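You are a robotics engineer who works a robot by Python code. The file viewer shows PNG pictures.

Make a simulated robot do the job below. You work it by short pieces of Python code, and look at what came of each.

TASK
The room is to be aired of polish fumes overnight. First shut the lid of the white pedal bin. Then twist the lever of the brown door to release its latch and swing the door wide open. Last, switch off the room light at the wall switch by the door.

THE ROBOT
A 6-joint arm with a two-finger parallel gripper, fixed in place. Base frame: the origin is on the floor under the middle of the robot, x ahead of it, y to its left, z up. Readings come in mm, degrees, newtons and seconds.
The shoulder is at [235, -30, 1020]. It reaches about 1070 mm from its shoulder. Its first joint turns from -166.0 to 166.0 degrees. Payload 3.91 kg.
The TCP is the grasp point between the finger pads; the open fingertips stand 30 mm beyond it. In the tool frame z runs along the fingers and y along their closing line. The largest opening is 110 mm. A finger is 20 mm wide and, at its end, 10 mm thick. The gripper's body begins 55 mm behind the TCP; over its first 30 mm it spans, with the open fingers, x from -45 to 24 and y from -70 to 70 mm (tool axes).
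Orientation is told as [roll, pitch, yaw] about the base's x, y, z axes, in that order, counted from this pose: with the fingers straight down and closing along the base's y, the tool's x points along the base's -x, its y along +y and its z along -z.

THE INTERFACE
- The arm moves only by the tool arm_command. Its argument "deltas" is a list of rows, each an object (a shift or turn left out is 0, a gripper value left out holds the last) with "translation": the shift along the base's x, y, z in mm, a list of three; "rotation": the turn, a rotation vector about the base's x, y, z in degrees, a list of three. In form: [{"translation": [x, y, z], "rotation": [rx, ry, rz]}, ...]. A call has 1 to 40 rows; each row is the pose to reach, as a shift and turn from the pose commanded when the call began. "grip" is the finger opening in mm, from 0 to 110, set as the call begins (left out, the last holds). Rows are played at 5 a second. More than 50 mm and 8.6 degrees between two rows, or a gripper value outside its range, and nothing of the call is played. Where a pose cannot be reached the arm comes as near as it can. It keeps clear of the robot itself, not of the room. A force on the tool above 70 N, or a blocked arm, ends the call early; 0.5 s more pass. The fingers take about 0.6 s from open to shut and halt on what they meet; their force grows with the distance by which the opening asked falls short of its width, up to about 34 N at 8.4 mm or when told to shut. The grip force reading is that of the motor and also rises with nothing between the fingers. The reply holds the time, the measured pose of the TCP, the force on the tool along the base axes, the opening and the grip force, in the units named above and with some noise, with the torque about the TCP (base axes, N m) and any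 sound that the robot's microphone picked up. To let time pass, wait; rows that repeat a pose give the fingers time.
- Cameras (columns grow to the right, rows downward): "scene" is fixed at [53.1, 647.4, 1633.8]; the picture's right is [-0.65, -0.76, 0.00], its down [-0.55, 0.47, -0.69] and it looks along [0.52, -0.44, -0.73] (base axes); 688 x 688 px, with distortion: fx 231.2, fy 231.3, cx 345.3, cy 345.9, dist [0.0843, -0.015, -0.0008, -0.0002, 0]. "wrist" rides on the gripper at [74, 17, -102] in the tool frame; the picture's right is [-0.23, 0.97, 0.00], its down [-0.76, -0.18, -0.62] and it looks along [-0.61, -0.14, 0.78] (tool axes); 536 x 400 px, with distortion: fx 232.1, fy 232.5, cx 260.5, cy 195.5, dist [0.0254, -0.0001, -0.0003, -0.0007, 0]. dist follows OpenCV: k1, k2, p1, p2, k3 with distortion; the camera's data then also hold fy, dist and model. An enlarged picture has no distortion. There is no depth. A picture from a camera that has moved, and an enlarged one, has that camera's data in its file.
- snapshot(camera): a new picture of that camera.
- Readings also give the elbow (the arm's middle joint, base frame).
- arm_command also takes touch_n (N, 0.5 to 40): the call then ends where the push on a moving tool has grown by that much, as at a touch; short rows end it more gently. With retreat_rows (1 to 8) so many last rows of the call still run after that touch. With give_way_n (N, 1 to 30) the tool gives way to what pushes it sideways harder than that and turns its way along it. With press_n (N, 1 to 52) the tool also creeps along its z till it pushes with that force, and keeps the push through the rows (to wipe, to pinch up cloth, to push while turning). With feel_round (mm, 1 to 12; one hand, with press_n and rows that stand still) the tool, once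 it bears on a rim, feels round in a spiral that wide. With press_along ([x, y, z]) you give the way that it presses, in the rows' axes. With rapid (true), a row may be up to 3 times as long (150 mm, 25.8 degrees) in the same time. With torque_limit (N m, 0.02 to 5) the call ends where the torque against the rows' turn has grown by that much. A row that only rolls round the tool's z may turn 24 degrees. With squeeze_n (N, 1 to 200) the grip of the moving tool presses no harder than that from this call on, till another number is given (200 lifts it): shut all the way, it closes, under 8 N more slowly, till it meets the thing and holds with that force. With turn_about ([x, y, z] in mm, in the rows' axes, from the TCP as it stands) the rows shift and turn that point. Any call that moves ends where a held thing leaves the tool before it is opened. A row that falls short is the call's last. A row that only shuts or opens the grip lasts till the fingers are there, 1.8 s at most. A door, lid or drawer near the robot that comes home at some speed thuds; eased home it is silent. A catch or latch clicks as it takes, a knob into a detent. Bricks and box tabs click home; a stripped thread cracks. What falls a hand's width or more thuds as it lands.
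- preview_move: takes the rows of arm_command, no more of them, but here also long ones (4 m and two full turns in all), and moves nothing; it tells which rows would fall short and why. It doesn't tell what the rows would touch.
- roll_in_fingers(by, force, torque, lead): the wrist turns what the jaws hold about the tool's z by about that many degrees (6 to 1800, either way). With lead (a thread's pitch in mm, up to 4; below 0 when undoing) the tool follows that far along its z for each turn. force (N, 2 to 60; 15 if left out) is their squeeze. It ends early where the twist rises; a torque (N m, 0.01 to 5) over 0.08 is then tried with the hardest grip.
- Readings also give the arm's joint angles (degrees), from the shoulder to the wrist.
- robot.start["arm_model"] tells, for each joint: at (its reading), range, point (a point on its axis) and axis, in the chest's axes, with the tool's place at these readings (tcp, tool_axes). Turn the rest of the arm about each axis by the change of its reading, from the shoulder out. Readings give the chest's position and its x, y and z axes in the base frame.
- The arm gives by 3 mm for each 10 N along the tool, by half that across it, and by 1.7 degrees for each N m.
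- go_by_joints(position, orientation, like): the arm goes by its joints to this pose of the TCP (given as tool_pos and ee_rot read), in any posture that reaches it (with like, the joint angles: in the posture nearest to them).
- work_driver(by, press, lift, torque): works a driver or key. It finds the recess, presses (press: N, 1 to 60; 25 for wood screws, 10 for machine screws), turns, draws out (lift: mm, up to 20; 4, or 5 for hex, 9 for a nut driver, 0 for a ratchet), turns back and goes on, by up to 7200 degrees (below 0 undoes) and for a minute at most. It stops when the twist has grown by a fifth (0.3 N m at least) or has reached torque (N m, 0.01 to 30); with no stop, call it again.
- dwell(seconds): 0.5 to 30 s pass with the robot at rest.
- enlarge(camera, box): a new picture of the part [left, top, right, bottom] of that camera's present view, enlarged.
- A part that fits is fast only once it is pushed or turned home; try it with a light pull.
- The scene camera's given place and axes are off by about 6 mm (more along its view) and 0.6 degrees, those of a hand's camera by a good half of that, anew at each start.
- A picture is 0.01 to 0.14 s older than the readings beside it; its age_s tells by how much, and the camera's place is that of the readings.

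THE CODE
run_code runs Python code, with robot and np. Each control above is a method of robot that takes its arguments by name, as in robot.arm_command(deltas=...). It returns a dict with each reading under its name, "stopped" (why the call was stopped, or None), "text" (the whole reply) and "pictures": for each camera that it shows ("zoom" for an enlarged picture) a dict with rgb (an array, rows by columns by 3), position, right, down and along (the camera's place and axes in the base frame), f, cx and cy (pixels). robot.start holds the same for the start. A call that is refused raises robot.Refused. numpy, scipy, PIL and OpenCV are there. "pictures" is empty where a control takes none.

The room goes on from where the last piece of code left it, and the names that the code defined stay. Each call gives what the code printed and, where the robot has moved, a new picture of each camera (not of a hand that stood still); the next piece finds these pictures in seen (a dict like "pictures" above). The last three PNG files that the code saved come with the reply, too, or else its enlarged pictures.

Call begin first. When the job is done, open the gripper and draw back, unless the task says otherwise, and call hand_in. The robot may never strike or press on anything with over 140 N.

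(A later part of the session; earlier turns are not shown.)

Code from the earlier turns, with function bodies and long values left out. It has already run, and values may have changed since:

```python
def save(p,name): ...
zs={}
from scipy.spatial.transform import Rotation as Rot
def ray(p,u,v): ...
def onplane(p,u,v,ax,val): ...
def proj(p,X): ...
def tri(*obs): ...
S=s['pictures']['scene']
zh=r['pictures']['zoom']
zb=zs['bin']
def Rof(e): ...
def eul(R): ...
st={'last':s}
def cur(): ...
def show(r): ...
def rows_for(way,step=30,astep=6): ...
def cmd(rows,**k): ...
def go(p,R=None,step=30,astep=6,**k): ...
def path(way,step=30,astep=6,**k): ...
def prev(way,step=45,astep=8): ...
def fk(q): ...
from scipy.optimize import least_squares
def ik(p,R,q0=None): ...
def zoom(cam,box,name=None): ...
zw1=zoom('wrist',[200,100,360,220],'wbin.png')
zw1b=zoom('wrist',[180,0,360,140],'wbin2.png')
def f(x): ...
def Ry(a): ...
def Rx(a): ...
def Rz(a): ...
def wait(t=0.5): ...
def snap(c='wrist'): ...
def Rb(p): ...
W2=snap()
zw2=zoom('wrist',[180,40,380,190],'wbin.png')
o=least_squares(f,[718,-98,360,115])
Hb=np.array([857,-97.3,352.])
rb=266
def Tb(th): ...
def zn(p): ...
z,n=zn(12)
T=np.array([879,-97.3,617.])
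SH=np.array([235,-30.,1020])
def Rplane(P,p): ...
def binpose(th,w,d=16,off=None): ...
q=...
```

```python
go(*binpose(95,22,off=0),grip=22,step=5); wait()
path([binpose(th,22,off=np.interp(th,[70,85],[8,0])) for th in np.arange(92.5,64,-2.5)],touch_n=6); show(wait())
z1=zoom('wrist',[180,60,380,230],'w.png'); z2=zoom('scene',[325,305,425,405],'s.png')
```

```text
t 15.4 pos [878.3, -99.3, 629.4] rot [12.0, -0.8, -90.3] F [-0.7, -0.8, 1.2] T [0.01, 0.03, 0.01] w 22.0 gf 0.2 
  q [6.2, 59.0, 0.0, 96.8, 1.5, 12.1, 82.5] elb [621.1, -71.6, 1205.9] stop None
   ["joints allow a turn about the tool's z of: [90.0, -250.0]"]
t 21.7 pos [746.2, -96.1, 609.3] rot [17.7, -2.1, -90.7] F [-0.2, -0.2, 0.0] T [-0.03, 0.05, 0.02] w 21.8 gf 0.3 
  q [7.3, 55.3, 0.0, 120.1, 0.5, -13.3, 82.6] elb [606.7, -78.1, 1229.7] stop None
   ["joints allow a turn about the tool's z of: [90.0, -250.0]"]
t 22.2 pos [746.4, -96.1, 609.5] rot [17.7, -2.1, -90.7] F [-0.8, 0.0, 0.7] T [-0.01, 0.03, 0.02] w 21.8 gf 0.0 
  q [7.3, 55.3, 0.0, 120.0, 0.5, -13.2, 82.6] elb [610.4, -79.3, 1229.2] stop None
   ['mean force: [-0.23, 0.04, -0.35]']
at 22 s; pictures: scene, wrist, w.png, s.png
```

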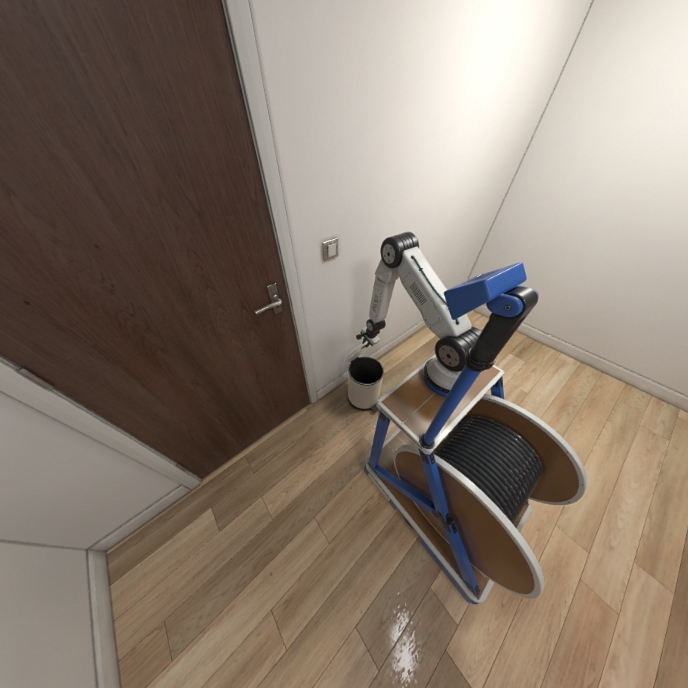

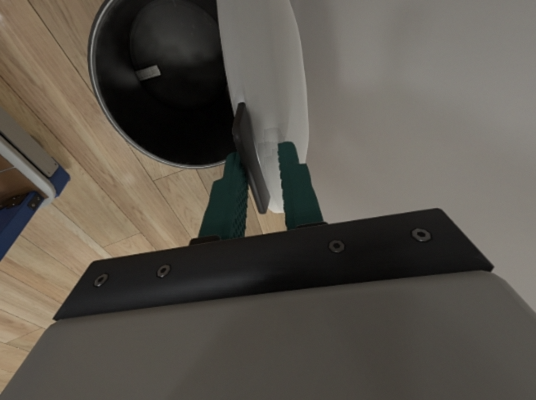

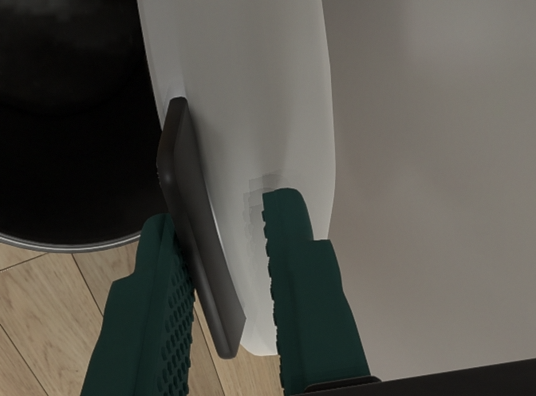

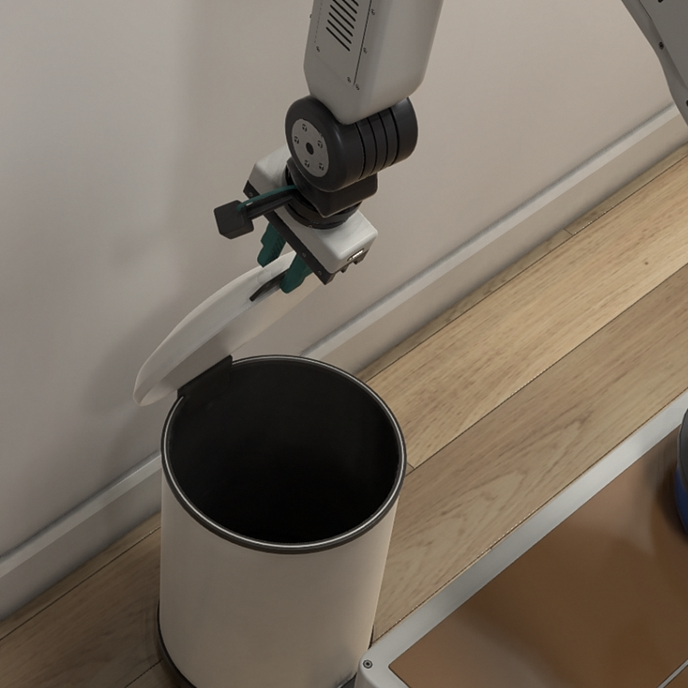

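```python
go(*binpose(63,36),grip=36,step=4); wait()
path([binpose(th,36) for th in np.arange(60,44,-2.5)],touch_n=6); wait()
go(*binpose(43,52),grip=52,step=4); wait()
path([binpose(th,52) for th in np.arange(40,24,-2.5)],touch_n=6); show(wait())
z1=zoom('wrist',[160,60,360,230],'w.png'); z2=zoom('scene',[325,315,425,415],'s.png')
```

```text
t 22.9 pos [745.8, -95.5, 607.0] rot [18.7, -2.5, -90.8] F [0.4, 0.3, -0.9] T [0.03, 0.05, 0.0] w 35.6 gf 0.0 
  q [7.3, 55.7, 0.0, 120.4, 1.0, -15.1, 82.1] elb [612.6, -78.4, 1227.1] stop None
   ["joints allow a turn about the tool's z of: [90.0, -250.0]"]
t 27.3 pos [677.3, -99.8, 561.5] rot [25.7, -3.3, -91.4] F [-0.5, 0.0, -0.1] T [-0.03, 0.02, -0.08] w 35.9 gf 0.5 
  q [8.9, 63.4, 0.0, 127.9, -0.3, -37.2, 82.1] elb [634.2, -93.7, 1176.7] stop None
   ["joints allow a turn about the tool's z of: [90.0, -250.0]"]
t 28.7 pos [677.3, -97.1, 555.5] rot [26.5, -3.5, -92.0] F [-1.1, 0.3, 0.0] T [0.0, 0.02, 0.01] w 52.0 gf 0.1 
  q [8.5, 64.5, 0.0, 127.8, 0.4, -39.0, 82.3] elb [634.7, -90.8, 1167.8] stop None
   ["joints allow a turn about the tool's z of: [90.0, -250.0]"]
t 33.1 pos [627.9, -94.9, 486.4] rot [33.3, -4.9, -93.1] F [-0.5, -0.3, -0.4] T [0.03, 0.02, -0.02] w 52.0 gf 1.1 
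  q [9.1, 78.6, 0.0, 126.6, 0.8, -58.7, 82.0] elb [656.4, -97.9, 1065.7] stop None
   ["joints allow a turn about the tool's z of: [90.0, -250.0]"]
t 33.6 pos [628.0, -95.1, 486.4] rot [33.3, -4.8, -93.1] F [-1.2, 1.4, -0.1] T [0.03, 0.0, -0.03] w 52.1 gf 0.8 
  q [9.1, 78.5, 0.0, 126.6, 0.7, -58.7, 82.0] elb [656.4, -97.9, 1065.7] stop None
   ['mean force: [-0.68, 0.33, -0.12]']
at 34 s; pictures: scene, wrist, w.png, s.png
```

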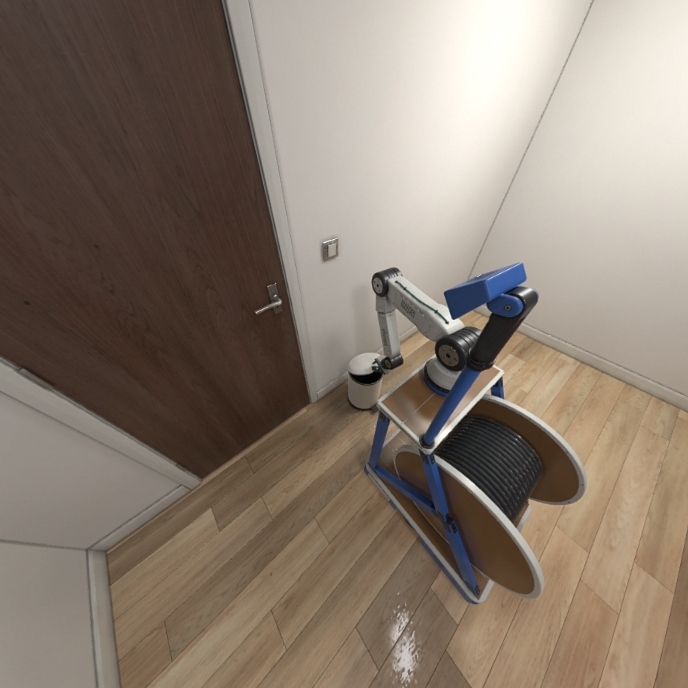

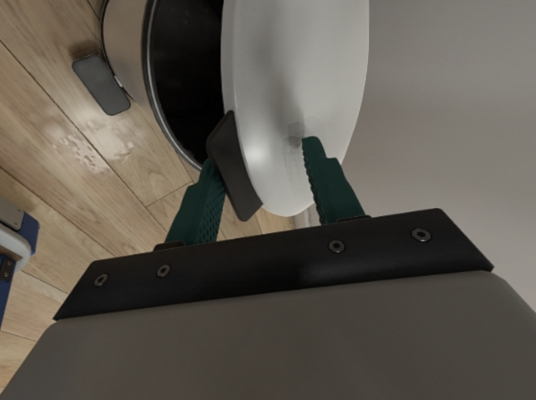

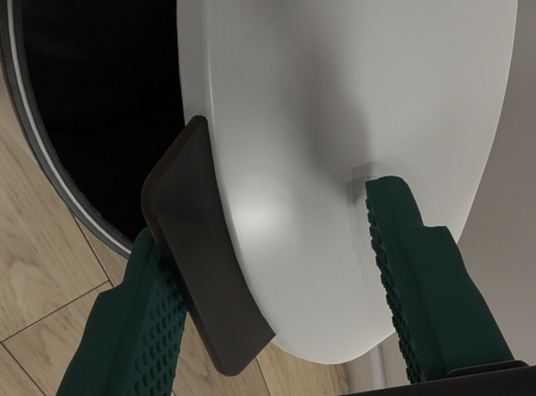

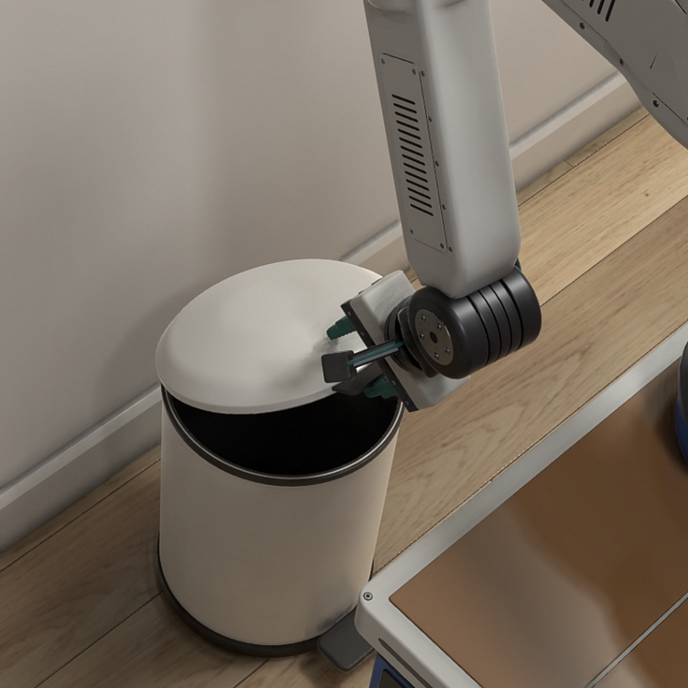

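```python
go(*binpose(24,80),grip=80,step=4); wait()
path([binpose(th,80,d=np.interp(th,[0,20],[13,16])) for th in np.arange(22,-0.1,-2)],touch_n=5); show(wait())
z1=zoom('wrist',[120,40,360,240],'w.png'); z2=zoom('scene',[325,325,425,425],'s.png')
```

```text
t 34.5 pos [636.3, -99.3, 492.1] rot [34.1, -4.2, -92.8] F [-2.2, 0.3, -0.6] T [0.02, 0.03, -0.03] w 80.3 gf 1.1 
  q [10.1, 77.6, 0.0, 126.5, -0.8, -58.4, 81.9] elb [658.4, -105.6, 1073.2] stop None
   ["joints allow a turn about the tool's z of: [90.0, -250.0]"]
t 39.7 pos [607.6, -96.0, 390.9] rot [41.8, -5.0, -94.8] F [-0.7, -0.6, -1.1] T [-0.02, 0.03, 0.02] w 80.3 gf 0.6 
  q [9.8, 96.0, 0.0, 114.6, 0.4, -72.6, 82.8] elb [651.9, -100.5, 935.0] stop None
   ["joints allow a turn about the tool's z of: [90.0, -250.0]"]
t 40.2 pos [607.6, -96.0, 391.1] rot [41.8, -5.0, -94.7] F [-1.1, -0.1, -1.9] T [0.02, 0.03, 0.0] w 80.3 gf 0.8 
  q [9.8, 96.0, 0.0, 114.6, 0.3, -72.6, 82.8] elb [651.9, -100.5, 935.0] stop None
   ['mean force: [-0.82, -0.49, -0.72]']
at 40 s; pictures: scene, wrist, w.png, s.png
```

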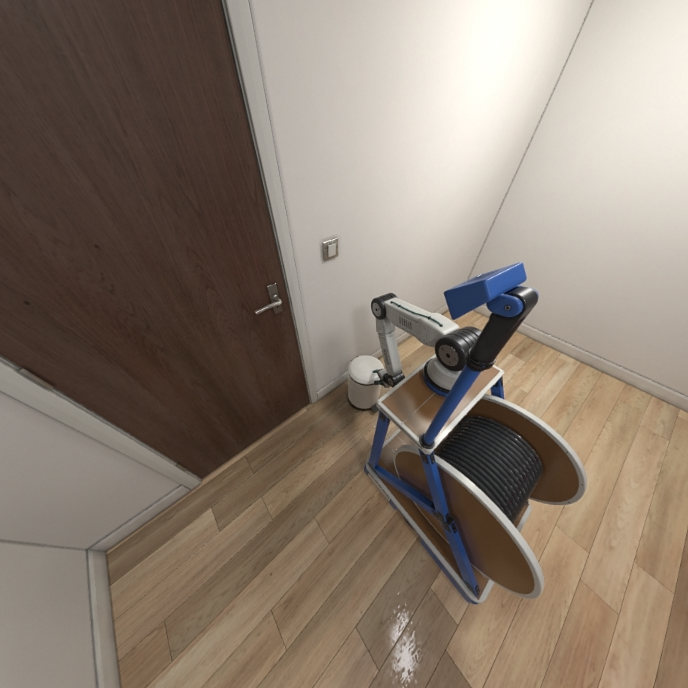

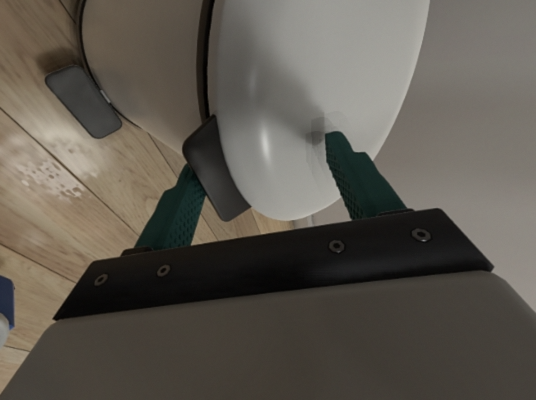

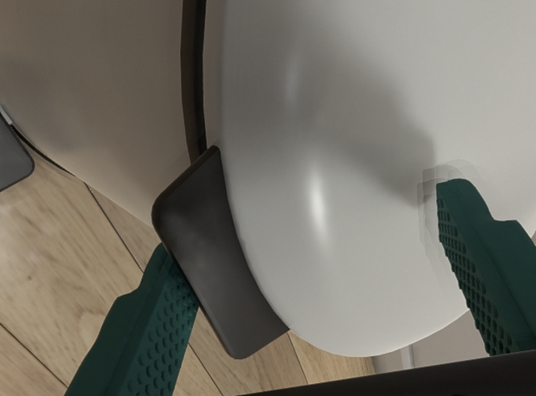

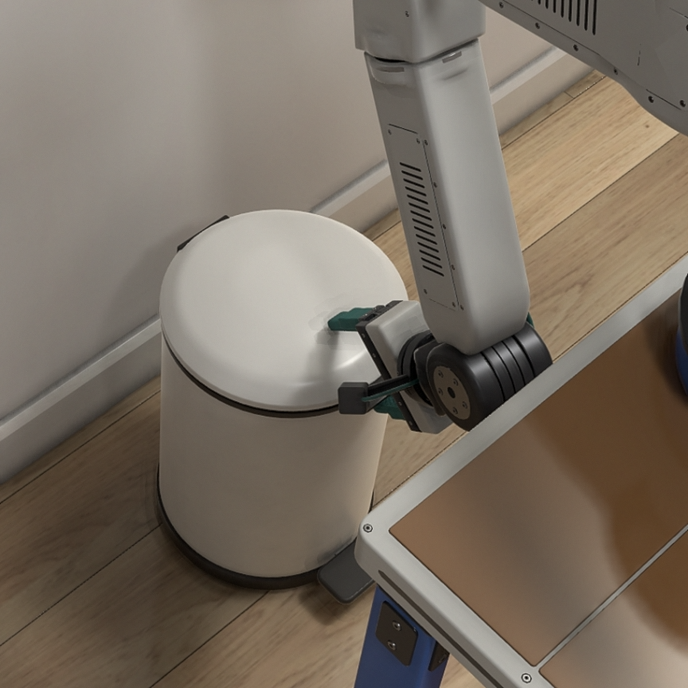

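```python
P,R=cur()
path([(P+[-10,0,-4],R),(P+[-28,0,-4],R)],step=3,touch_n=5); show(wait())
z1=zoom('wrist',[120,40,360,240],'w.png')
P2=np.array([555,-97,470.]); go(P2,Rplane(P2,35),step=15); show(wait())
z1=zoom('wrist',[100,0,420,240],'w2.png'); z2=zoom('scene',[325,335,415,425],'s.png')
```

```text
t 42.7 pos [578.2, -97.3, 386.4] rot [41.8, -5.0, -94.8] F [0.6, 0.5, 0.8] T [-0.05, 0.0, 0.02] w 80.2 gf 0.0 
  q [11.6, 98.1, 0.0, 116.0, -0.9, -76.1, 81.8] elb [644.2, -110.7, 916.4] stop None
   ["joints allow a turn about the tool's z of: [90.0, -250.0]", 'heard: thud']
t 43.2 pos [578.3, -97.3, 386.4] rot [41.8, -5.0, -94.8] F [-0.7, 0.0, 0.2] T [0.02, -0.03, 0.0] w 80.2 gf 0.1 
  q [11.6, 98.1, 0.0, 116.0, -0.9, -76.1, 81.8] elb [647.8, -112.4, 917.2] stop None
   ['mean force: [-0.03, 0.39, -0.23]']
t 44.8 pos [554.5, -95.4, 471.5] rot [34.4, -5.7, -93.6] F [-0.1, -0.2, -0.8] T [-0.02, 0.02, 0.0] w 80.2 gf 0.0 
  q [11.6, 85.8, 0.0, 130.7, 0.2, -71.3, 80.1] elb [660.2, -116.3, 1011.5] stop None
   ["joints allow a turn about the tool's z of: [90.0, -250.0]"]
t 45.3 pos [554.8, -95.5, 471.1] rot [34.4, -5.7, -93.6] F [-0.5, -0.4, -0.3] T [-0.01, 0.0, -0.01] w 80.2 gf 0.0 
  q [11.6, 85.9, 0.0, 130.7, 0.2, -71.4, 80.1] elb [660.2, -116.3, 1011.5] stop None
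   ['mean force: [-0.14, -0.02, 0.05]']
at 45 s; pictures: scene, wrist, w.png, w2.png, s.png
```

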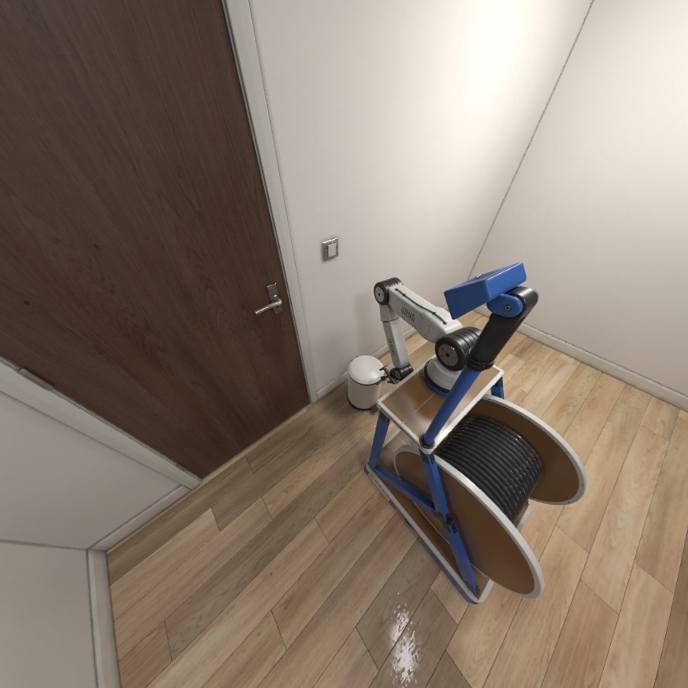

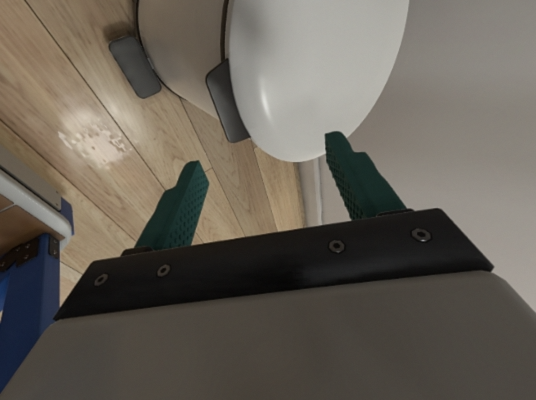

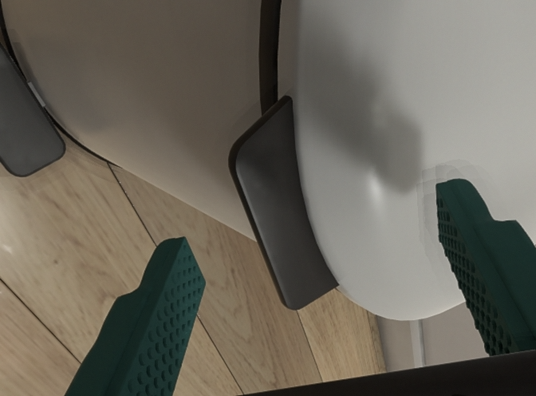

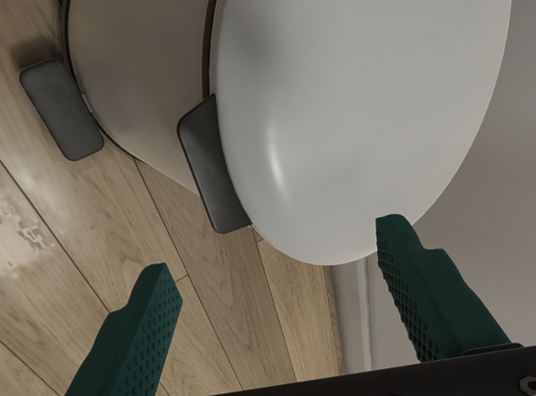

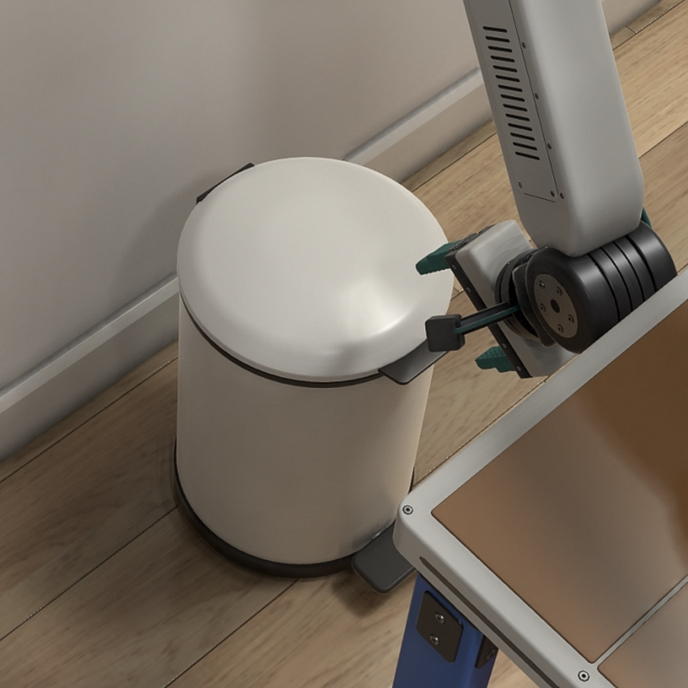

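```python
HG=np.array([945,1075,0.]); SP=np.array([900,310,1005.])
def leverpose(a,phi,Rg,L=75,SP=None,HG_=None):
    SP=globals()['SP'] if SP is None else SP; H=HG if HG_ is None else HG_
    P=SP+Rx(-a)@np.array([0,L,0.]); R=Rx(-a)@Rg
    return H+Rz(-phi)@(P-H), Rz(-phi)@R
for name,Rg in (('cam+y',Rb(90)),('cam-y',Rx(180)@Rb(90))):
  for q0 in ([-40,20,0,110,-50,-60,100],[-40,20,0,110,130,60,-80],[-40,20,0,110,50,-60,-100],[-40,20,0,110,-130,60,80]):
    print(name,q0); q=q0
    for a,phi in [(0,0),(45,0),(45,5),(0,8),(0,20),(0,30),(0,35)]:
        q,e=ik(*leverpose(a,phi,Rg),q); print('  ',a,phi,q,round(e,1))
for uv in [(428,440),(480,360),(515,305),(485,285)]:
    print(uv,onplane(S,*uv,1,200),onplane(S,*uv,0,127))
```

```text
cam+y [-40, 20, 0, 110, -50, -60, 100]
   0 0 [-42.   41.7   0.   99.3  49.2 -62.2  61.6] 0.0
   45 0 [-40.5  45.7   0.  101.4  45.5 -65.6  22.2] 0.0
   45 5 [-46.3  43.5   0.  106.4  55.3 -71.7  20.7] 0.0
   0 8 [-51.2  38.7   0.  105.6  64.2 -72.6  58.3] 0.0
   0 20 [-66.2  39.3   0.  104.4  86.9 -87.7  53.7] 0.0
   0 30 [ -76.8   44.6    0.    93.4  102.6 -101.1   49.3] 0.0
   0 35 [ -80.9   49.     0.    84.5  108.5 -108.5   46.6] 0.0
cam+y [-40, 20, 0, 110, 130, 60, -80]
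   0 0 [-24.1  35.    0.  104.8 164.   43.2 -77.2] 200.4
   45 0 [ -22.1   40.     0.   107.1  164.    51.9 -124.4] 197.4
   45 5 [ -22.8   35.3    0.   116.1  164.    55.6 -124.8] 235.0
   0 8 [-25.8  26.5   0.  117.7 164.   45.1 -76.4] 261.4
   0 20 [-32.   13.4   0.  127.9 164.   30.7 -66.8] 361.1
   0 30 [ -76.8   44.6    0.    93.4  102.6 -101.1   49.3] 0.0
   0 35 [ -80.9   49.     0.    84.5  108.5 -108.5   46.6] 0.0
cam+y [-40, 20, 0, 110, 50, -60, -100]
   0 0 [-42.   41.7   0.   99.3  49.2 -62.2  61.6] 0.0
   45 0 [-40.5  45.7   0.  101.4  45.5 -65.6  22.2] 0.0
   45 5 [-46.3  43.5   0.  106.4  55.3 -71.7  20.7] 0.0
   0 8 [-51.2  38.7   0.  105.6  64.2 -72.6  58.3] 0.0
   0 20 [-66.2  39.3   0.  104.4  86.9 -87.7  53.7] 0.0
   0 30 [ -76.8   44.6    0.    93.4  102.6 -101.1   49.3] 0.0
   0 35 [ -80.9   49.     0.    84.5  108.5 -108.5   46.6] 0.0
cam+y [-40, 20, 0, 110, -130, 60, 80]
   0 0 [-40.2  39.7   0.   77.2 -76.2  38.1 172. ] 192.8
   45 0 [ -43.1   45.2    0.    90.4 -112.2   56.8  172. ] 101.2
   45 5 [ -48.2   42.4    0.    96.  -106.3   64.3  172. ] 101.2
   0 8 [-48.5  34.9   0.   83.6 -73.9  53.4 172. ] 217.1
   0 20 [-63.5  41.2   0.   76.1 -73.   83.8 172. ] 240.2
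   0 30 [-73.9  89.    0.    2.  -90.3 115.  172. ] 192.0
   0 35 [-77.8  89.1   0.    2.  -90.8 115.  172. ] 174.3
cam-y [-40, 20, 0, 110, -50, -60, 100]
   0 0 [ -42.1   41.7    0.    99.3 -130.8   62.2   61.6] 0.0
   45 0 [ -40.5   45.7    0.   101.4 -134.5   65.6   22.2] 0.0
   45 5 [ -46.3   43.5    0.   106.4 -124.7   71.7   20.7] 0.0
   0 8 [ -51.2   38.7    0.   105.7 -115.8   72.6   58.3] 0.0
   0 20 [-66.2  39.3   0.  104.4 -93.1  87.7  53.7] 0.0
   0 30 [-76.8  44.6   0.   93.4 -77.4 101.1  49.3] 0.0
   0 35 [-80.9  49.    0.   84.5 -71.5 108.4  46.6] 0.0
cam-y [-40, 20, 0, 110, 130, 60, -80]
   0 0 [ -42.    41.7    0.    99.3   49.2  -62.2 -118.4] 0.0
   45 0 [ -40.5   45.7    0.   101.4   45.5  -65.6 -157.8] 0.0
   45 5 [ -46.3   43.5    0.   106.4   55.3  -71.7 -159.3] 0.0
   0 8 [ -51.2   38.7    0.   105.6   64.2  -72.6 -121.7] 0.0
   0 20 [ -66.2   39.3    0.   104.4   86.9  -87.7 -126.3] 0.0
   0 30 [ -76.8   44.6    0.    93.4  102.6 -101.1 -130.7] 0.0
   0 35 [ -80.9   49.     0.    84.5  108.5 -108.5 -133.5] 0.0
cam-y [-40, 20, 0, 110, 50, -60, -100]
   0 0 [ -42.    41.7    0.    99.3   49.2  -62.2 -118.4] 0.0
   45 0 [ -40.5   45.7    0.   101.4   45.5  -65.6 -157.8] 0.0
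   45 5 [ -46.3   43.5    0.   106.4   55.3  -71.7 -159.3] 0.0
   0 8 [ -51.2   38.7    0.   105.6   64.2  -72.6 -121.7] 0.0
   0 20 [ -66.2   39.3    0.   104.4   86.9  -87.7 -126.3] 0.0
   0 30 [ -76.8   44.6    0.    93.4  102.6 -101.1 -130.7] 0.0
   0 35 [ -80.9   49.     0.    84.5  108.5 -108.5 -133.5] 0.0
cam-y [-40, 20, 0, 110, -130, 60, 80]
   0 0 [ -42.1   41.7    0.    99.3 -130.8   62.2   61.6] 0.0
   45 0 [ -40.5   45.7    0.   101.4 -134.5   65.6   22.2] 0.0
   45 5 [ -46.3   43.5    0.   106.4 -124.7   71.7   20.7] 0.0
   0 8 [ -51.2   38.7    0.   105.7 -115.8   72.6   58.3] 0.0
   0 20 [-66.2  39.3   0.  104.4 -93.1  87.7  53.7] 0.0
   0 30 [-76.8  44.6   0.   93.4 -77.4 101.1  49.3] 0.0
   0 35 [-80.9  49.    0.   84.5 -71.5 108.4  46.6] 0.0
(428, 440) [119.1 200.  781. ] [127.  146.7 679.4]
(480, 360) [ 118.4  200.  1230. ] [ 127.   140.9 1176.7]
(515, 305) [ 121.3  200.  1377.2] [ 127.   162.8 1355.8]
(485, 285) [ 180.1  200.  1390. ] [ 127.   387.  1491.9]
at 45 s; pictures: none, as the robot has not moved
```

```python
def check(way,every=3,step=30):
    p0,Ra=cur(); q=st['last']['joint angles']; rows=rows_for(way,step)
    for i,r in enumerate(rows):
        P=p0+r['translation'];R=Rot.from_rotvec(r['rotation'],degrees=True).as_matrix()@Ra
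        q,e=ik(P,R,q)
        if i%every==0 or i==len(rows)-1: 
            pts=fk(q)[2]; print(i,P,q,round(e,1),'elb',pts[3],'wr',pts[5])
way=[([680,-80,620],Rb(45)),([760,-50,850],Rb(70)),([800,-20,1100],Rb(90))]
check(way); r=prev(way)
if 'every row is in reach' in r['text']:
    path(way,step=30); show(wait())
    Wsw1=snap(); zsw1=zoom('wrist',[170,20,350,155],'w.png')
```

```text
0 [572.7 -93.3 492.4] [ 11.1  82.4   0.  132.   -0.8 -70.6  81. ] 0.0 elb [ 658.6 -112.7 1035.9] wr [453.4 -72.7 657.8]
3 [626.3 -86.6 556.2] [ 10.2  72.    0.  135.1  -4.  -67.4  83.6] 0.0 elb [ 650.  -104.3 1113.9] wr [493.7 -76.4 712.1]
6 [680. -80. 620.] [  9.5  61.8   0.  136.3  -7.5 -62.9  86.7] 0.0 elb [ 628.1  -95.5 1186.5] wr [535. -80. 765.]
9 [706.7 -70.  696.7] [  7.4  52.8   0.  140.4  -6.5 -66.4  88.2] 0.0 elb [ 599.2  -77.4 1247.3] wr [542.2 -70.  819.1]
12 [733.3 -60.  773.3] [  5.4  43.7   0.  142.8  -5.1 -68.1  89.4] 0.0 elb [ 560.3  -60.7 1302.6] wr [552.9 -60.  870.6]
15 [760. -50. 850.] [  3.4  34.9   0.  143.5  -3.5 -68.5  90.1] 0.0 elb [ 514.6  -46.8 1348.9] wr [567.4 -50.  920.1]
18 [773.3 -40.  933.3] [  1.7  24.4   0.  144.4  -1.8 -65.5  90.4] 0.0 elb [ 450.2  -36.3 1394.5] wr [573.9 -40.  980.6]
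21 [ 786.7  -30.  1016.7] [  0.   15.    0.  143.4  -0.  -61.7  90. ] 0.0 elb [ 385.8  -30.  1424.8] wr [ 583.1  -30.  1040.5]
24 [ 800.  -20. 1100.] [ -1.6   7.3   0.  140.4   1.9 -57.7  89. ] 0.0 elb [ 330.4  -27.3 1441.4] wr [ 595.  -20. 1100.]
every row is in reach
t 50.6 pos [801.1, -21.2, 1099.7] rot [89.8, -0.1, -89.9] F [1.2, 0.1, -0.6] T [0.01, 0.02, -0.01] w 80.2 gf 0.1 
  q [-1.3, 7.2, 0.0, 140.3, 1.4, -57.4, 89.2] elb [333.8, -28.4, 1442.2] stop None
   ["joints allow a turn about the tool's z of: [80.0, -260.0]"]
t 51.1 pos [801.0, -21.2, 1099.3] rot [89.9, -0.1, -89.9] F [0.3, 0.6, 0.0] T [0.0, 0.01, 0.03] w 80.2 gf 0.1 
  q [-1.3, 7.3, 0.0, 140.4, 1.3, -57.5, 89.2] elb [333.8, -28.4, 1442.2] stop None
   ['mean force: [-0.03, 0.28, -0.14]']
at 51 s; pictures: scene, wrist, w.png
```

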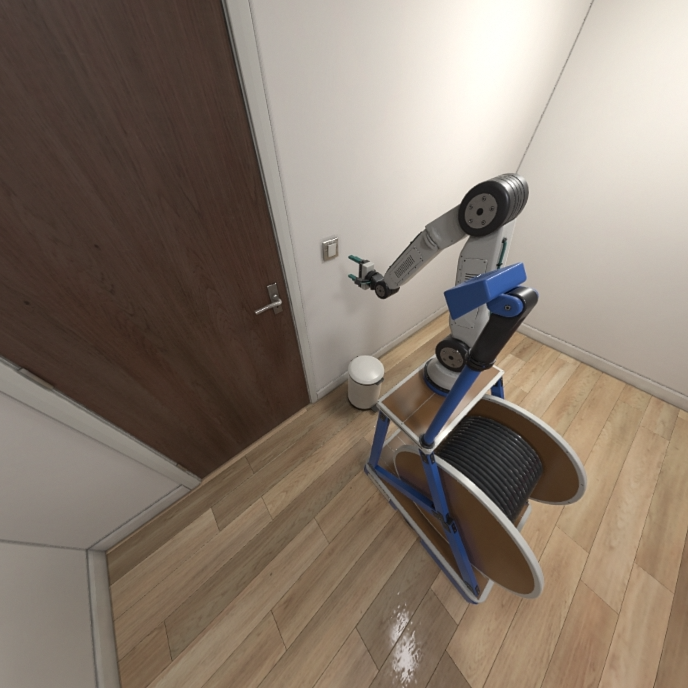

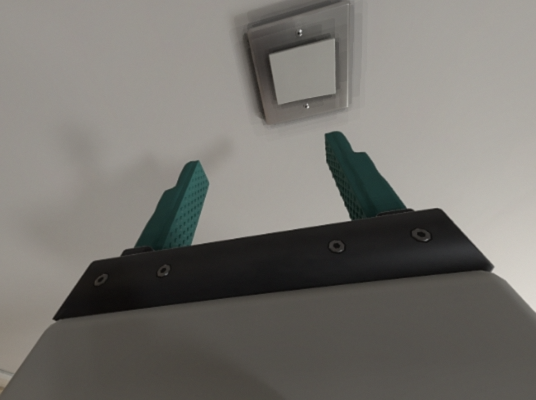

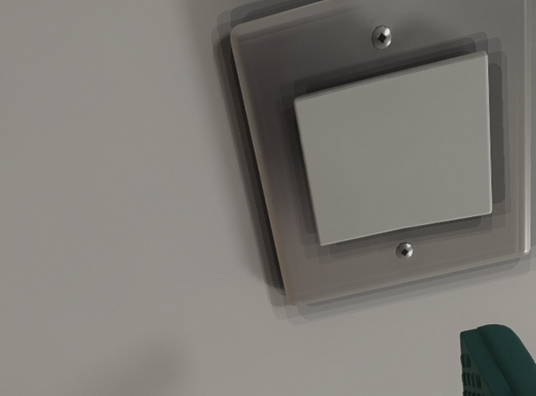

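```python
go([800,100,1100],Rb(90)); wait()
Wsw2=snap(); u,v=proj(Wsw2,[950,10,1130]); print(u,v)
zsw2=zoom('wrist',[int(u-70),int(v-52),int(u+70),int(v+53)],'w0.png')
go([770,350,1060],Rb(90),grip=100); show(wait())
WL1=snap(); zl1=zoom('wrist',[100,0,340,180],'w1.png')
go([790,400,1005],Rb(90)); show(wait())
WL2=snap(); zl2=zoom('wrist',[140,20,380,200],'w2.png')
```

```text
t 52.5 pos [798.3, 101.0, 1100.5] rot [90.1, 0.1, -90.0] F [1.2, 0.8, 0.1] T [-0.02, -0.02, -0.02] w 80.2 gf 0.1 
  q [-20.2, 9.4, 0.0, 137.3, 23.9, -59.1, 77.3] elb [337.9, 5.4, 1433.8] stop None
   ["joints allow a turn about the tool's z of: [90.0, -250.0]"]
298.6888470345317 169.05823936143182
t 55.4 pos [774.1, 348.5, 1059.9] rot [90.1, 0.1, -90.2] F [-0.4, -0.3, 0.6] T [-0.02, 0.0, 0.01] w 100.0 gf 0.0 
  q [-48.6, 25.9, 0.0, 119.2, 54.3, -67.9, 62.5] elb [383.1, 142.4, 1389.8] stop None
   ["joints allow a turn about the tool's z of: [110.0, -230.0]"]
t 55.9 pos [774.1, 348.4, 1059.9] rot [90.1, 0.1, -90.2] F [-0.6, 0.1, 0.4] T [0.0, -0.01, 0.03] w 100.0 gf 0.0 
  q [-48.6, 25.8, 0.0, 119.3, 54.2, -67.9, 62.5] elb [383.6, 139.7, 1391.1] stop None
   ['mean force: [-0.1, 0.35, 0.24]']
t 57.0 pos [788.0, 399.4, 1004.2] rot [90.1, 0.1, -90.2] F [0.1, -0.7, 0.2] T [0.0, -0.03, 0.03] w 100.0 gf 0.0 
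  q [-51.1, 36.0, 0.0, 111.3, 56.0, -70.4, 63.6] elb [413.5, 196.6, 1342.2] stop None
   ["joints allow a turn about the tool's z of: [100.0, -230.0]"]
t 57.5 pos [788.1, 399.4, 1004.1] rot [90.1, 0.1, -90.2] F [-0.1, 0.2, 0.4] T [0.0, 0.0, 0.04] w 100.0 gf 0.1 
  q [-51.1, 36.0, 0.0, 111.3, 55.9, -70.3, 63.6] elb [413.5, 196.6, 1342.2] stop None
   ['mean force: [0.05, 0.01, -0.05]']
at 58 s; pictures: scene, wrist, w0.png, w1.png, w2.png
```

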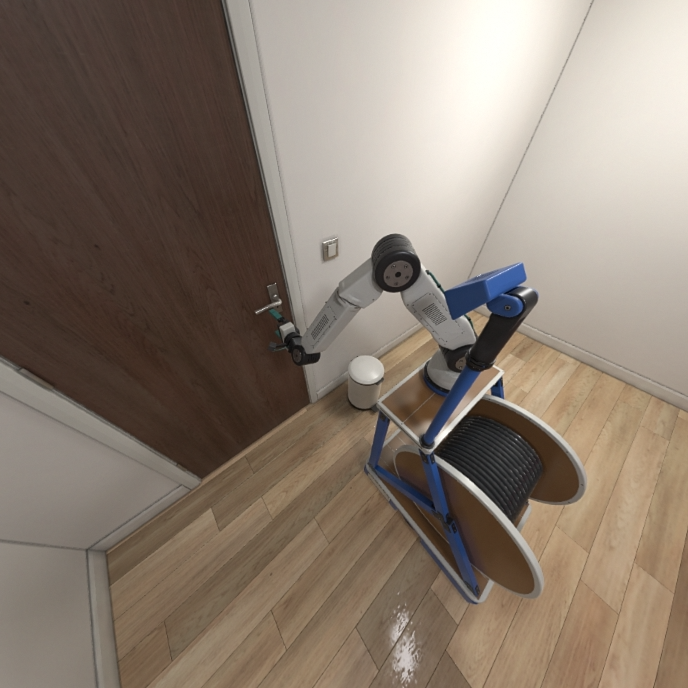

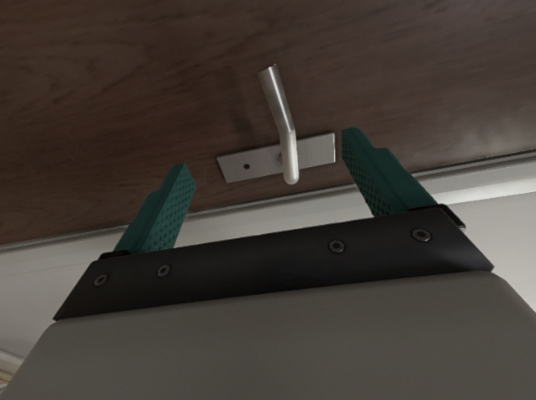

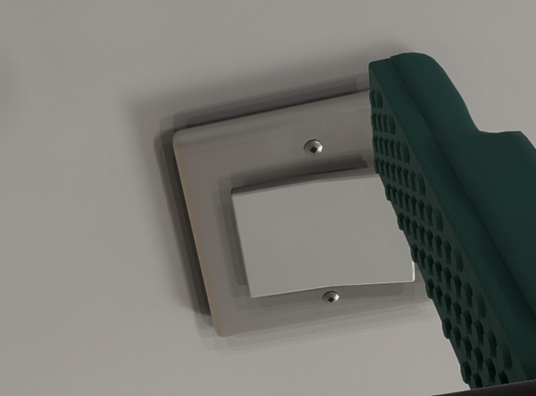

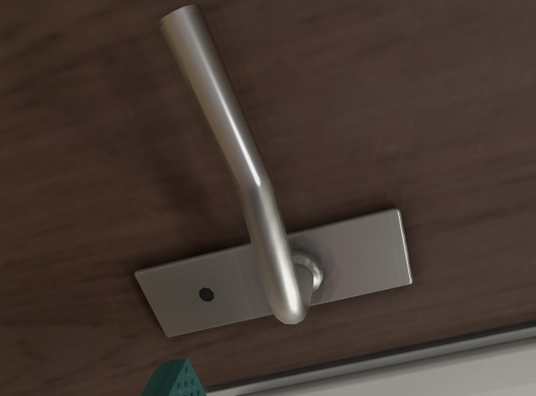

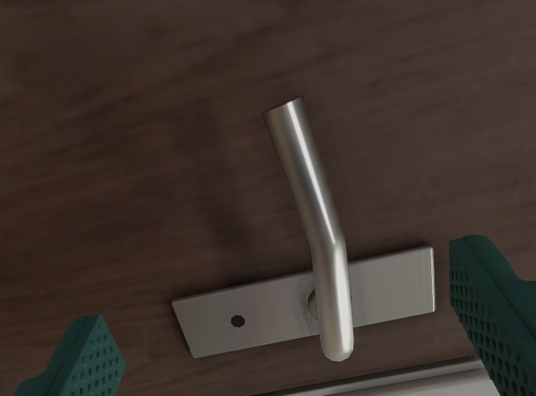

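```python
zl=zs['lever']
for n,a,b,c in [('end',(178,13),(283,105),(260,455)),('kink',(255,185),(329,247),(368,402)),('elbow',(290,306),(337,344),(464,358)),('keyhole',(206,294),(238,321),(445,401)),
   ('plate bot +y',(135,272),(172,301),(422,464)),('plate bot -y',(168,336),(194,358),(488,435)),('plate top +y',(399,209),(432,247),(359,229)),('plate top -y',(412,284),(435,312),(432,200))]:
    print(n,tri((zl1,*a),(zl2,*b)),tri((zl1,*a),(zl2,*b),(zl,*c)))
for n,a,b in [('screw +y',(381,37),(313,147)),('screw -y',(404,250),(331,297)),('rock bot +y',(295,99),(232,194)),('rock bot -y',(321,245),(252,297)),('rock top -y',(491,213),(414,281))]:
    print(n,tri((zsw1,*a),(zsw2,*b)))
for x in (940,945,950,955):
    print(x,[onplane(zh,*uv,0,x) for uv in [(55,188),(128,236),(432,440),(455,454)]])
```

```text
end (array([ 903. ,  436.5, 1017.9]), array([0.5, 0.5])) (array([ 884.1,  436.2, 1020. ]), array([3.2, 3.9, 3.2]))
kink (array([ 898.8,  379. , 1025.5]), array([0.5, 0.5])) (array([ 881.8,  381.4, 1026.5]), array([3.4, 4.8, 6. ]))
elbow (array([ 907.7,  321.8, 1021.1]), array([0.3, 0.3])) (array([ 894.2,  324.8, 1021.2]), array([4.2, 5. , 8.4]))
keyhole (array([953.4, 320.3, 965.8]), array([0.2, 0.2])) (array([936.7, 324.1, 969. ]), array([3.9, 5. , 7.9]))
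plate bot +y (array([957.5, 340.3, 930.6]), array([0.2, 0.2])) (array([935.4, 345.4, 937.8]), array([4. , 5.1, 7.3]))
plate bot -y (array([956.1, 299.1, 930.9]), array([0.6, 0.6])) (array([940.9, 303.1, 934.5]), array([4.7, 4.5, 8.5]))
plate top +y (array([ 954.9,  340.3, 1081.3]), array([0.3, 0.3])) (array([ 940.5,  342.4, 1079.4]), array([2.9, 4.5, 6.6]))
plate top -y (array([ 953.8,  299. , 1081.2]), array([0.3, 0.3])) (array([ 942.7,  301.2, 1079.3]), array([3.4, 4.2, 7.1]))
screw +y (array([ 942. ,   30.1, 1144.6]), array([0.3, 0.3]))
screw -y (array([ 941.3,  -31.5, 1144.5]), array([0.3, 0.3]))
rock bot +y (array([ 938.7,   21. , 1117.1]), array([0.2, 0.2]))
rock bot -y (array([ 938.4,  -22.6, 1117.1]), array([0.3, 0.3]))
rock top -y (array([ 931.5,  -22.8, 1171.5]), array([0.2, 0.2]))
940 [array([ 940. , 1040.5, 1092. ]), array([ 940. , 1039.9, 1001.1]), array([ 940. , 1041.8,  292.1]), array([ 940. , 1040. ,  201.4])]
945 [array([ 945. , 1042.7, 1089. ]), array([ 945. , 1042.2,  997.5]), array([ 945. , 1044. ,  284.5]), array([ 945. , 1042.2,  193.4])]
950 [array([ 950. , 1044.9, 1085.9]), array([ 950. , 1044.4,  993.9]), array([ 950. , 1046.3,  277. ]), array([ 950. , 1044.4,  185.3])]
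955 [array([ 955. , 1047.1, 1082.8]), array([ 955. , 1046.6,  990.3]), array([ 955. , 1048.5,  269.4]), array([ 955. , 1046.6,  177.2])]
at 58 s; pictures: none, as the robot has not moved
```

```python
go([830,440,930],Rb(90)); show(wait())
WL3=snap(); u,v=proj(WL3,[910,370,1010]); print(u,v)
zl3=zoom('wrist',[int(u-120),int(v-90),int(u+120),int(v+90)],'w1.png')
Rg=Rx(-7)@Rb(90)
go([855,405,1022],Rg,grip=70); show(wait())
WL4=snap(); zl4=zoom('wrist',[140,40,380,220],'w2.png')
```

```text
t 58.8 pos [828.8, 439.0, 931.8] rot [89.8, -0.1, -89.8] F [-0.1, 0.9, -0.7] T [-0.02, -0.03, 0.01] w 100.0 gf 0.0 
  q [-50.3, 47.9, 0.0, 100.4, 54.7, -70.2, 64.4] elb [456.1, 236.2, 1277.1] stop None
   ["joints allow a turn about the tool's z of: [100.0, -230.0]"]
t 59.3 pos [829.1, 439.1, 931.5] rot [89.8, -0.1, -89.8] F [0.0, -1.4, 0.6] T [0.02, 0.01, 0.0] w 100.0 gf 0.0 
  q [-50.3, 48.0, 0.0, 100.4, 54.6, -70.1, 64.5] elb [456.1, 236.2, 1277.1] stop None
   ['mean force: [0.08, 0.08, 0.02]']
358.7877666526999 179.65664387997566
t 60.5 pos [854.8, 407.0, 1023.0] rot [89.8, -6.7, -90.0] F [-0.1, -0.8, 0.7] T [0.01, 0.0, 0.04] w 70.3 gf 0.0 
  q [-46.5, 38.4, 0.0, 102.6, 53.7, -64.2, 52.7] elb [440.6, 186.5, 1331.9] stop None
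   ["joints allow a turn about the tool's z of: [120.0, -220.0]"]
t 61.0 pos [854.7, 407.1, 1022.8] rot [89.9, -6.7, -90.0] F [-0.2, 0.4, 0.0] T [0.01, -0.03, 0.02] w 70.3 gf 0.0 
  q [-46.5, 38.4, 0.0, 102.6, 53.7, -64.3, 52.7] elb [441.8, 187.2, 1330.5] stop None
   ['mean force: [0.07, 0.13, -0.3]']
at 61 s; pictures: scene, wrist, w1.png, w2.png
```

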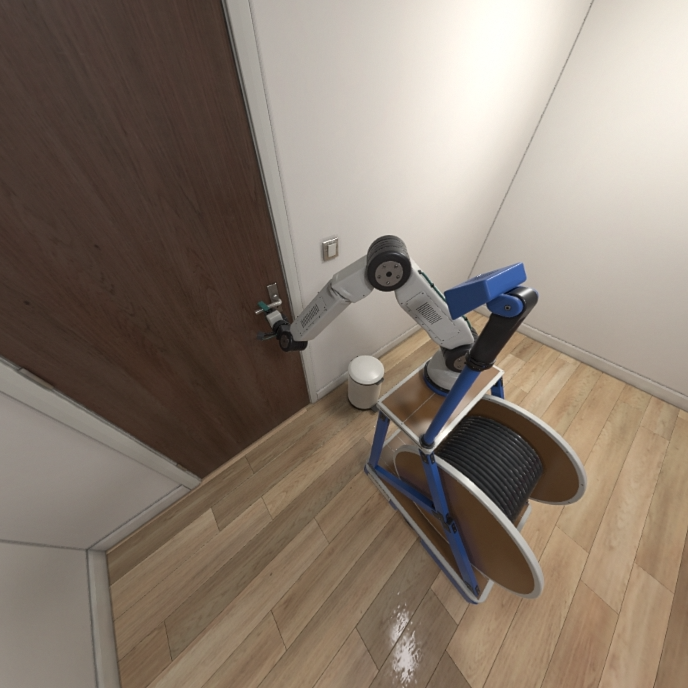

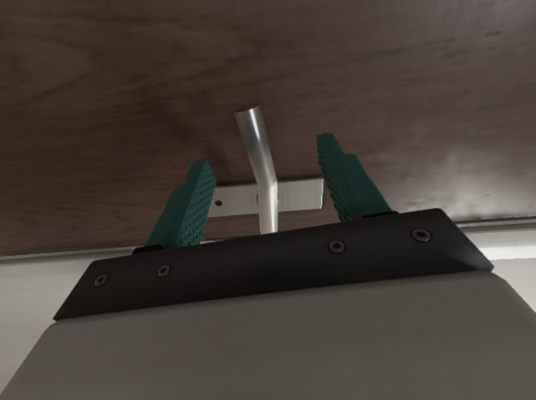

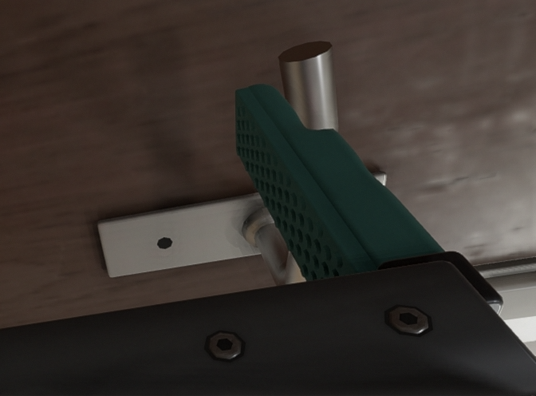

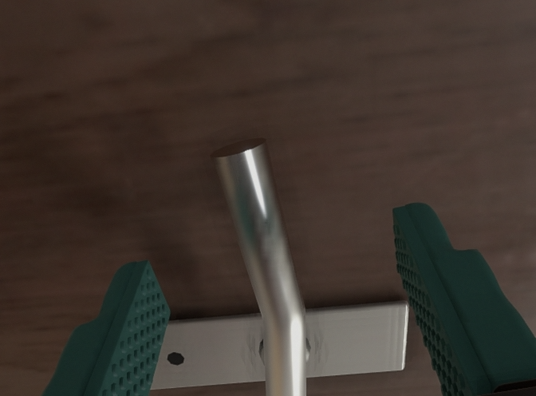

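```python
END=tri((zl1,178,13),(zl2,283,105),(zl3,305,52),(zl4,240,148));print('end',END)
KH=tri((zl1,206,294),(zl2,238,321),(zl3,165,243),(zl4,176,359));print('key',KH)
PB=tri((zl1,135,272),(zl2,172,301),(zl3,97,222));print('pb',PB)
PB2=tri((zl1,168,336),(zl2,194,358),(zl3,108,277));print('pb2',PB2)
PT=tri((zl1,399,209),(zl2,432,247),(zl4,407,302));print('pt',PT)
PT2=tri((zl1,412,284),(zl2,435,312),(zl4,404,369));print('pt2',PT2)
print('kink',tri((zl1,255,185),(zl2,329,247),(zl4,283,314)))
print('base',onplane(zl3,260,227,0,KH[0][0]-3),onplane(zl1,298,274,0,KH[0][0]-3),onplane(zl4,285,350,0,KH[0][0]-3))
cal=[(zl,(260,455),END[0]),(zl,(445,401),KH[0]),(zl,(422,464),PB[0]),(zl,(432,200),PT2[0]),(zs['sw'],(298,358),[942,30.1,1144.6]),(zs['sw'],(418,316),[941.3,-31.5,1144.5]),
     (zb,(213,139),[878.9,-65.6,617.4]),(zb,(262,113),[878.5,-129.5,616.1]),(zb,(226,320),[853.6,-60.5,348]),(zb,(271,291),[851,-131.8,352])]
def adj(p,x):
    q=dict(p);R=Rot.from_rotvec(x[3:],degrees=True).as_matrix();q['position']=p['position']+x[:3]
    for k in('right','down','along'): q[k]=R@p[k]
    return q
def g(x):
    out=[]
    for p,uv,X in cal:
        o,r=ray(adj(p,x),*uv); out+=list(np.cross(np.array(X)-o,r)/2.5)
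    return np.r_[out,x[:3]/6,x[3:]/.6]
o=least_squares(g,np.zeros(6));SC=o.x;print(np.round(SC,2).tolist(),np.abs(o.fun).max())
for x in (940,945,950,955):
    print(x,[onplane(adj(zh,SC),*uv,0,x) for uv in [(55,188),(128,236),(432,440),(455,454)]])
print([onplane(adj(zl,SC),*uv,0,955) for uv in [(468,10),(560,470),(608,680)]])
```

```text
end (array([ 904.1,  435.9, 1017.5]), array([1.1, 0. , 1. , 0.5]))
key (array([951.6, 320.6, 966. ]), array([0.8, 0.6, 0.9, 0.6]))
pb (array([956.5, 340.2, 930.6]), array([0.7, 0.4, 1. ]))
pb2 (array([955.9, 298.5, 930.3]), array([1.4, 0.2, 1.6]))
pt (array([ 954.6,  340.4, 1081.2]), array([0.4, 0.1, 0.3]))
pt2 (array([ 952.9,  299.5, 1081.2]), array([0.3, 0.4, 0.2]))
kink (array([ 899.6,  378.8, 1025.3]), array([0.6, 0.5, 0.4]))
base [ 948.6  322.3 1016.6] [ 948.6  321.5 1021.6] [ 948.6  322.2 1021.6]
[6.8, -0.87, 6.66, 0.4, -0.12, 0.23] 1.3647515715252212
940 [array([ 940. , 1043.9, 1107.2]), array([ 940., 1044., 1017.]), array([ 940. , 1050. ,  315.6]), array([ 940. , 1048.7,  226.1])]
945 [array([ 945. , 1046.2, 1104.1]), array([ 945. , 1046.2, 1013.5]), array([ 945. , 1052.3,  308. ]), array([ 945., 1051.,  218.])]
950 [array([ 950. , 1048.5, 1101.1]), array([ 950. , 1048.5, 1009.9]), array([ 950. , 1054.6,  300.5]), array([ 950. , 1053.3,  210. ])]
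955 [array([ 955. , 1050.7, 1098.1]), array([ 955. , 1050.7, 1006.4]), array([ 955. , 1056.9,  293. ]), array([ 955. , 1055.6,  201.9])]
[array([ 955. ,  257.5, 1168.6]), array([955. , 263.5, 884.1]), array([955. , 263.1, 708.3])]
at 61 s; pictures: none, as the robot has not moved
```

```python
HG=np.array([950,1052,0.]); SP=np.array([906,320,1021.])
G0=np.array([906,405,1021.7])
go(G0,Rg,step=10,touch_n=5); wait()
cmd([{}]*5,grip=0); show(wait())
def lp(a,phi):
    P=SP+Rx(-a)@(G0-SP); R=Rx(-a)@Rg
    return HG+Rz(-phi)@(P-HG), Rz(-phi)@R
zl5=zoom('wrist',[140,40,380,220],'w2.png')
```

```text
t 63.4 pos [908.2, 407.5, 1020.4] rot [90.3, -7.1, -90.2] F [0.6, 0.5, 0.7] T [0.01, 0.02, -0.02] w 70.3 gf 0.0 
  q [-43.1, 42.4, 0.0, 95.3, 51.5, -60.9, 51.1] elb [470.0, 187.8, 1310.0] stop None
   ["joints allow a turn about the tool's z of: [120.0, -220.0]"]
t 65.9 pos [908.3, 407.7, 1020.1] rot [90.3, -7.7, -90.0] F [-0.1, 0.0, 0.1] T [-0.31, -0.03, -0.02] w 15.6 gf 33.9 
  q [-43.1, 42.4, 0.0, 95.2, 51.6, -60.8, 50.5] elb [470.0, 187.8, 1310.0] stop None
   ['mean force: [-0.07, -0.03, 0.17]', "joints allow a turn about the tool's z of: [120.0, -220.0]"]
t 66.4 pos [908.3, 407.7, 1020.1] rot [90.3, -7.7, -90.0] F [0.6, 0.0, -0.7] T [-0.32, -0.09, -0.03] w 15.6 gf 34.2 
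  q [-43.1, 42.4, 0.0, 95.2, 51.6, -60.8, 50.5] elb [470.0, 187.8, 1310.0] stop None
   ['mean force: [0.06, 0.14, -0.17]']
at 66 s; pictures: scene, wrist, w2.png
```

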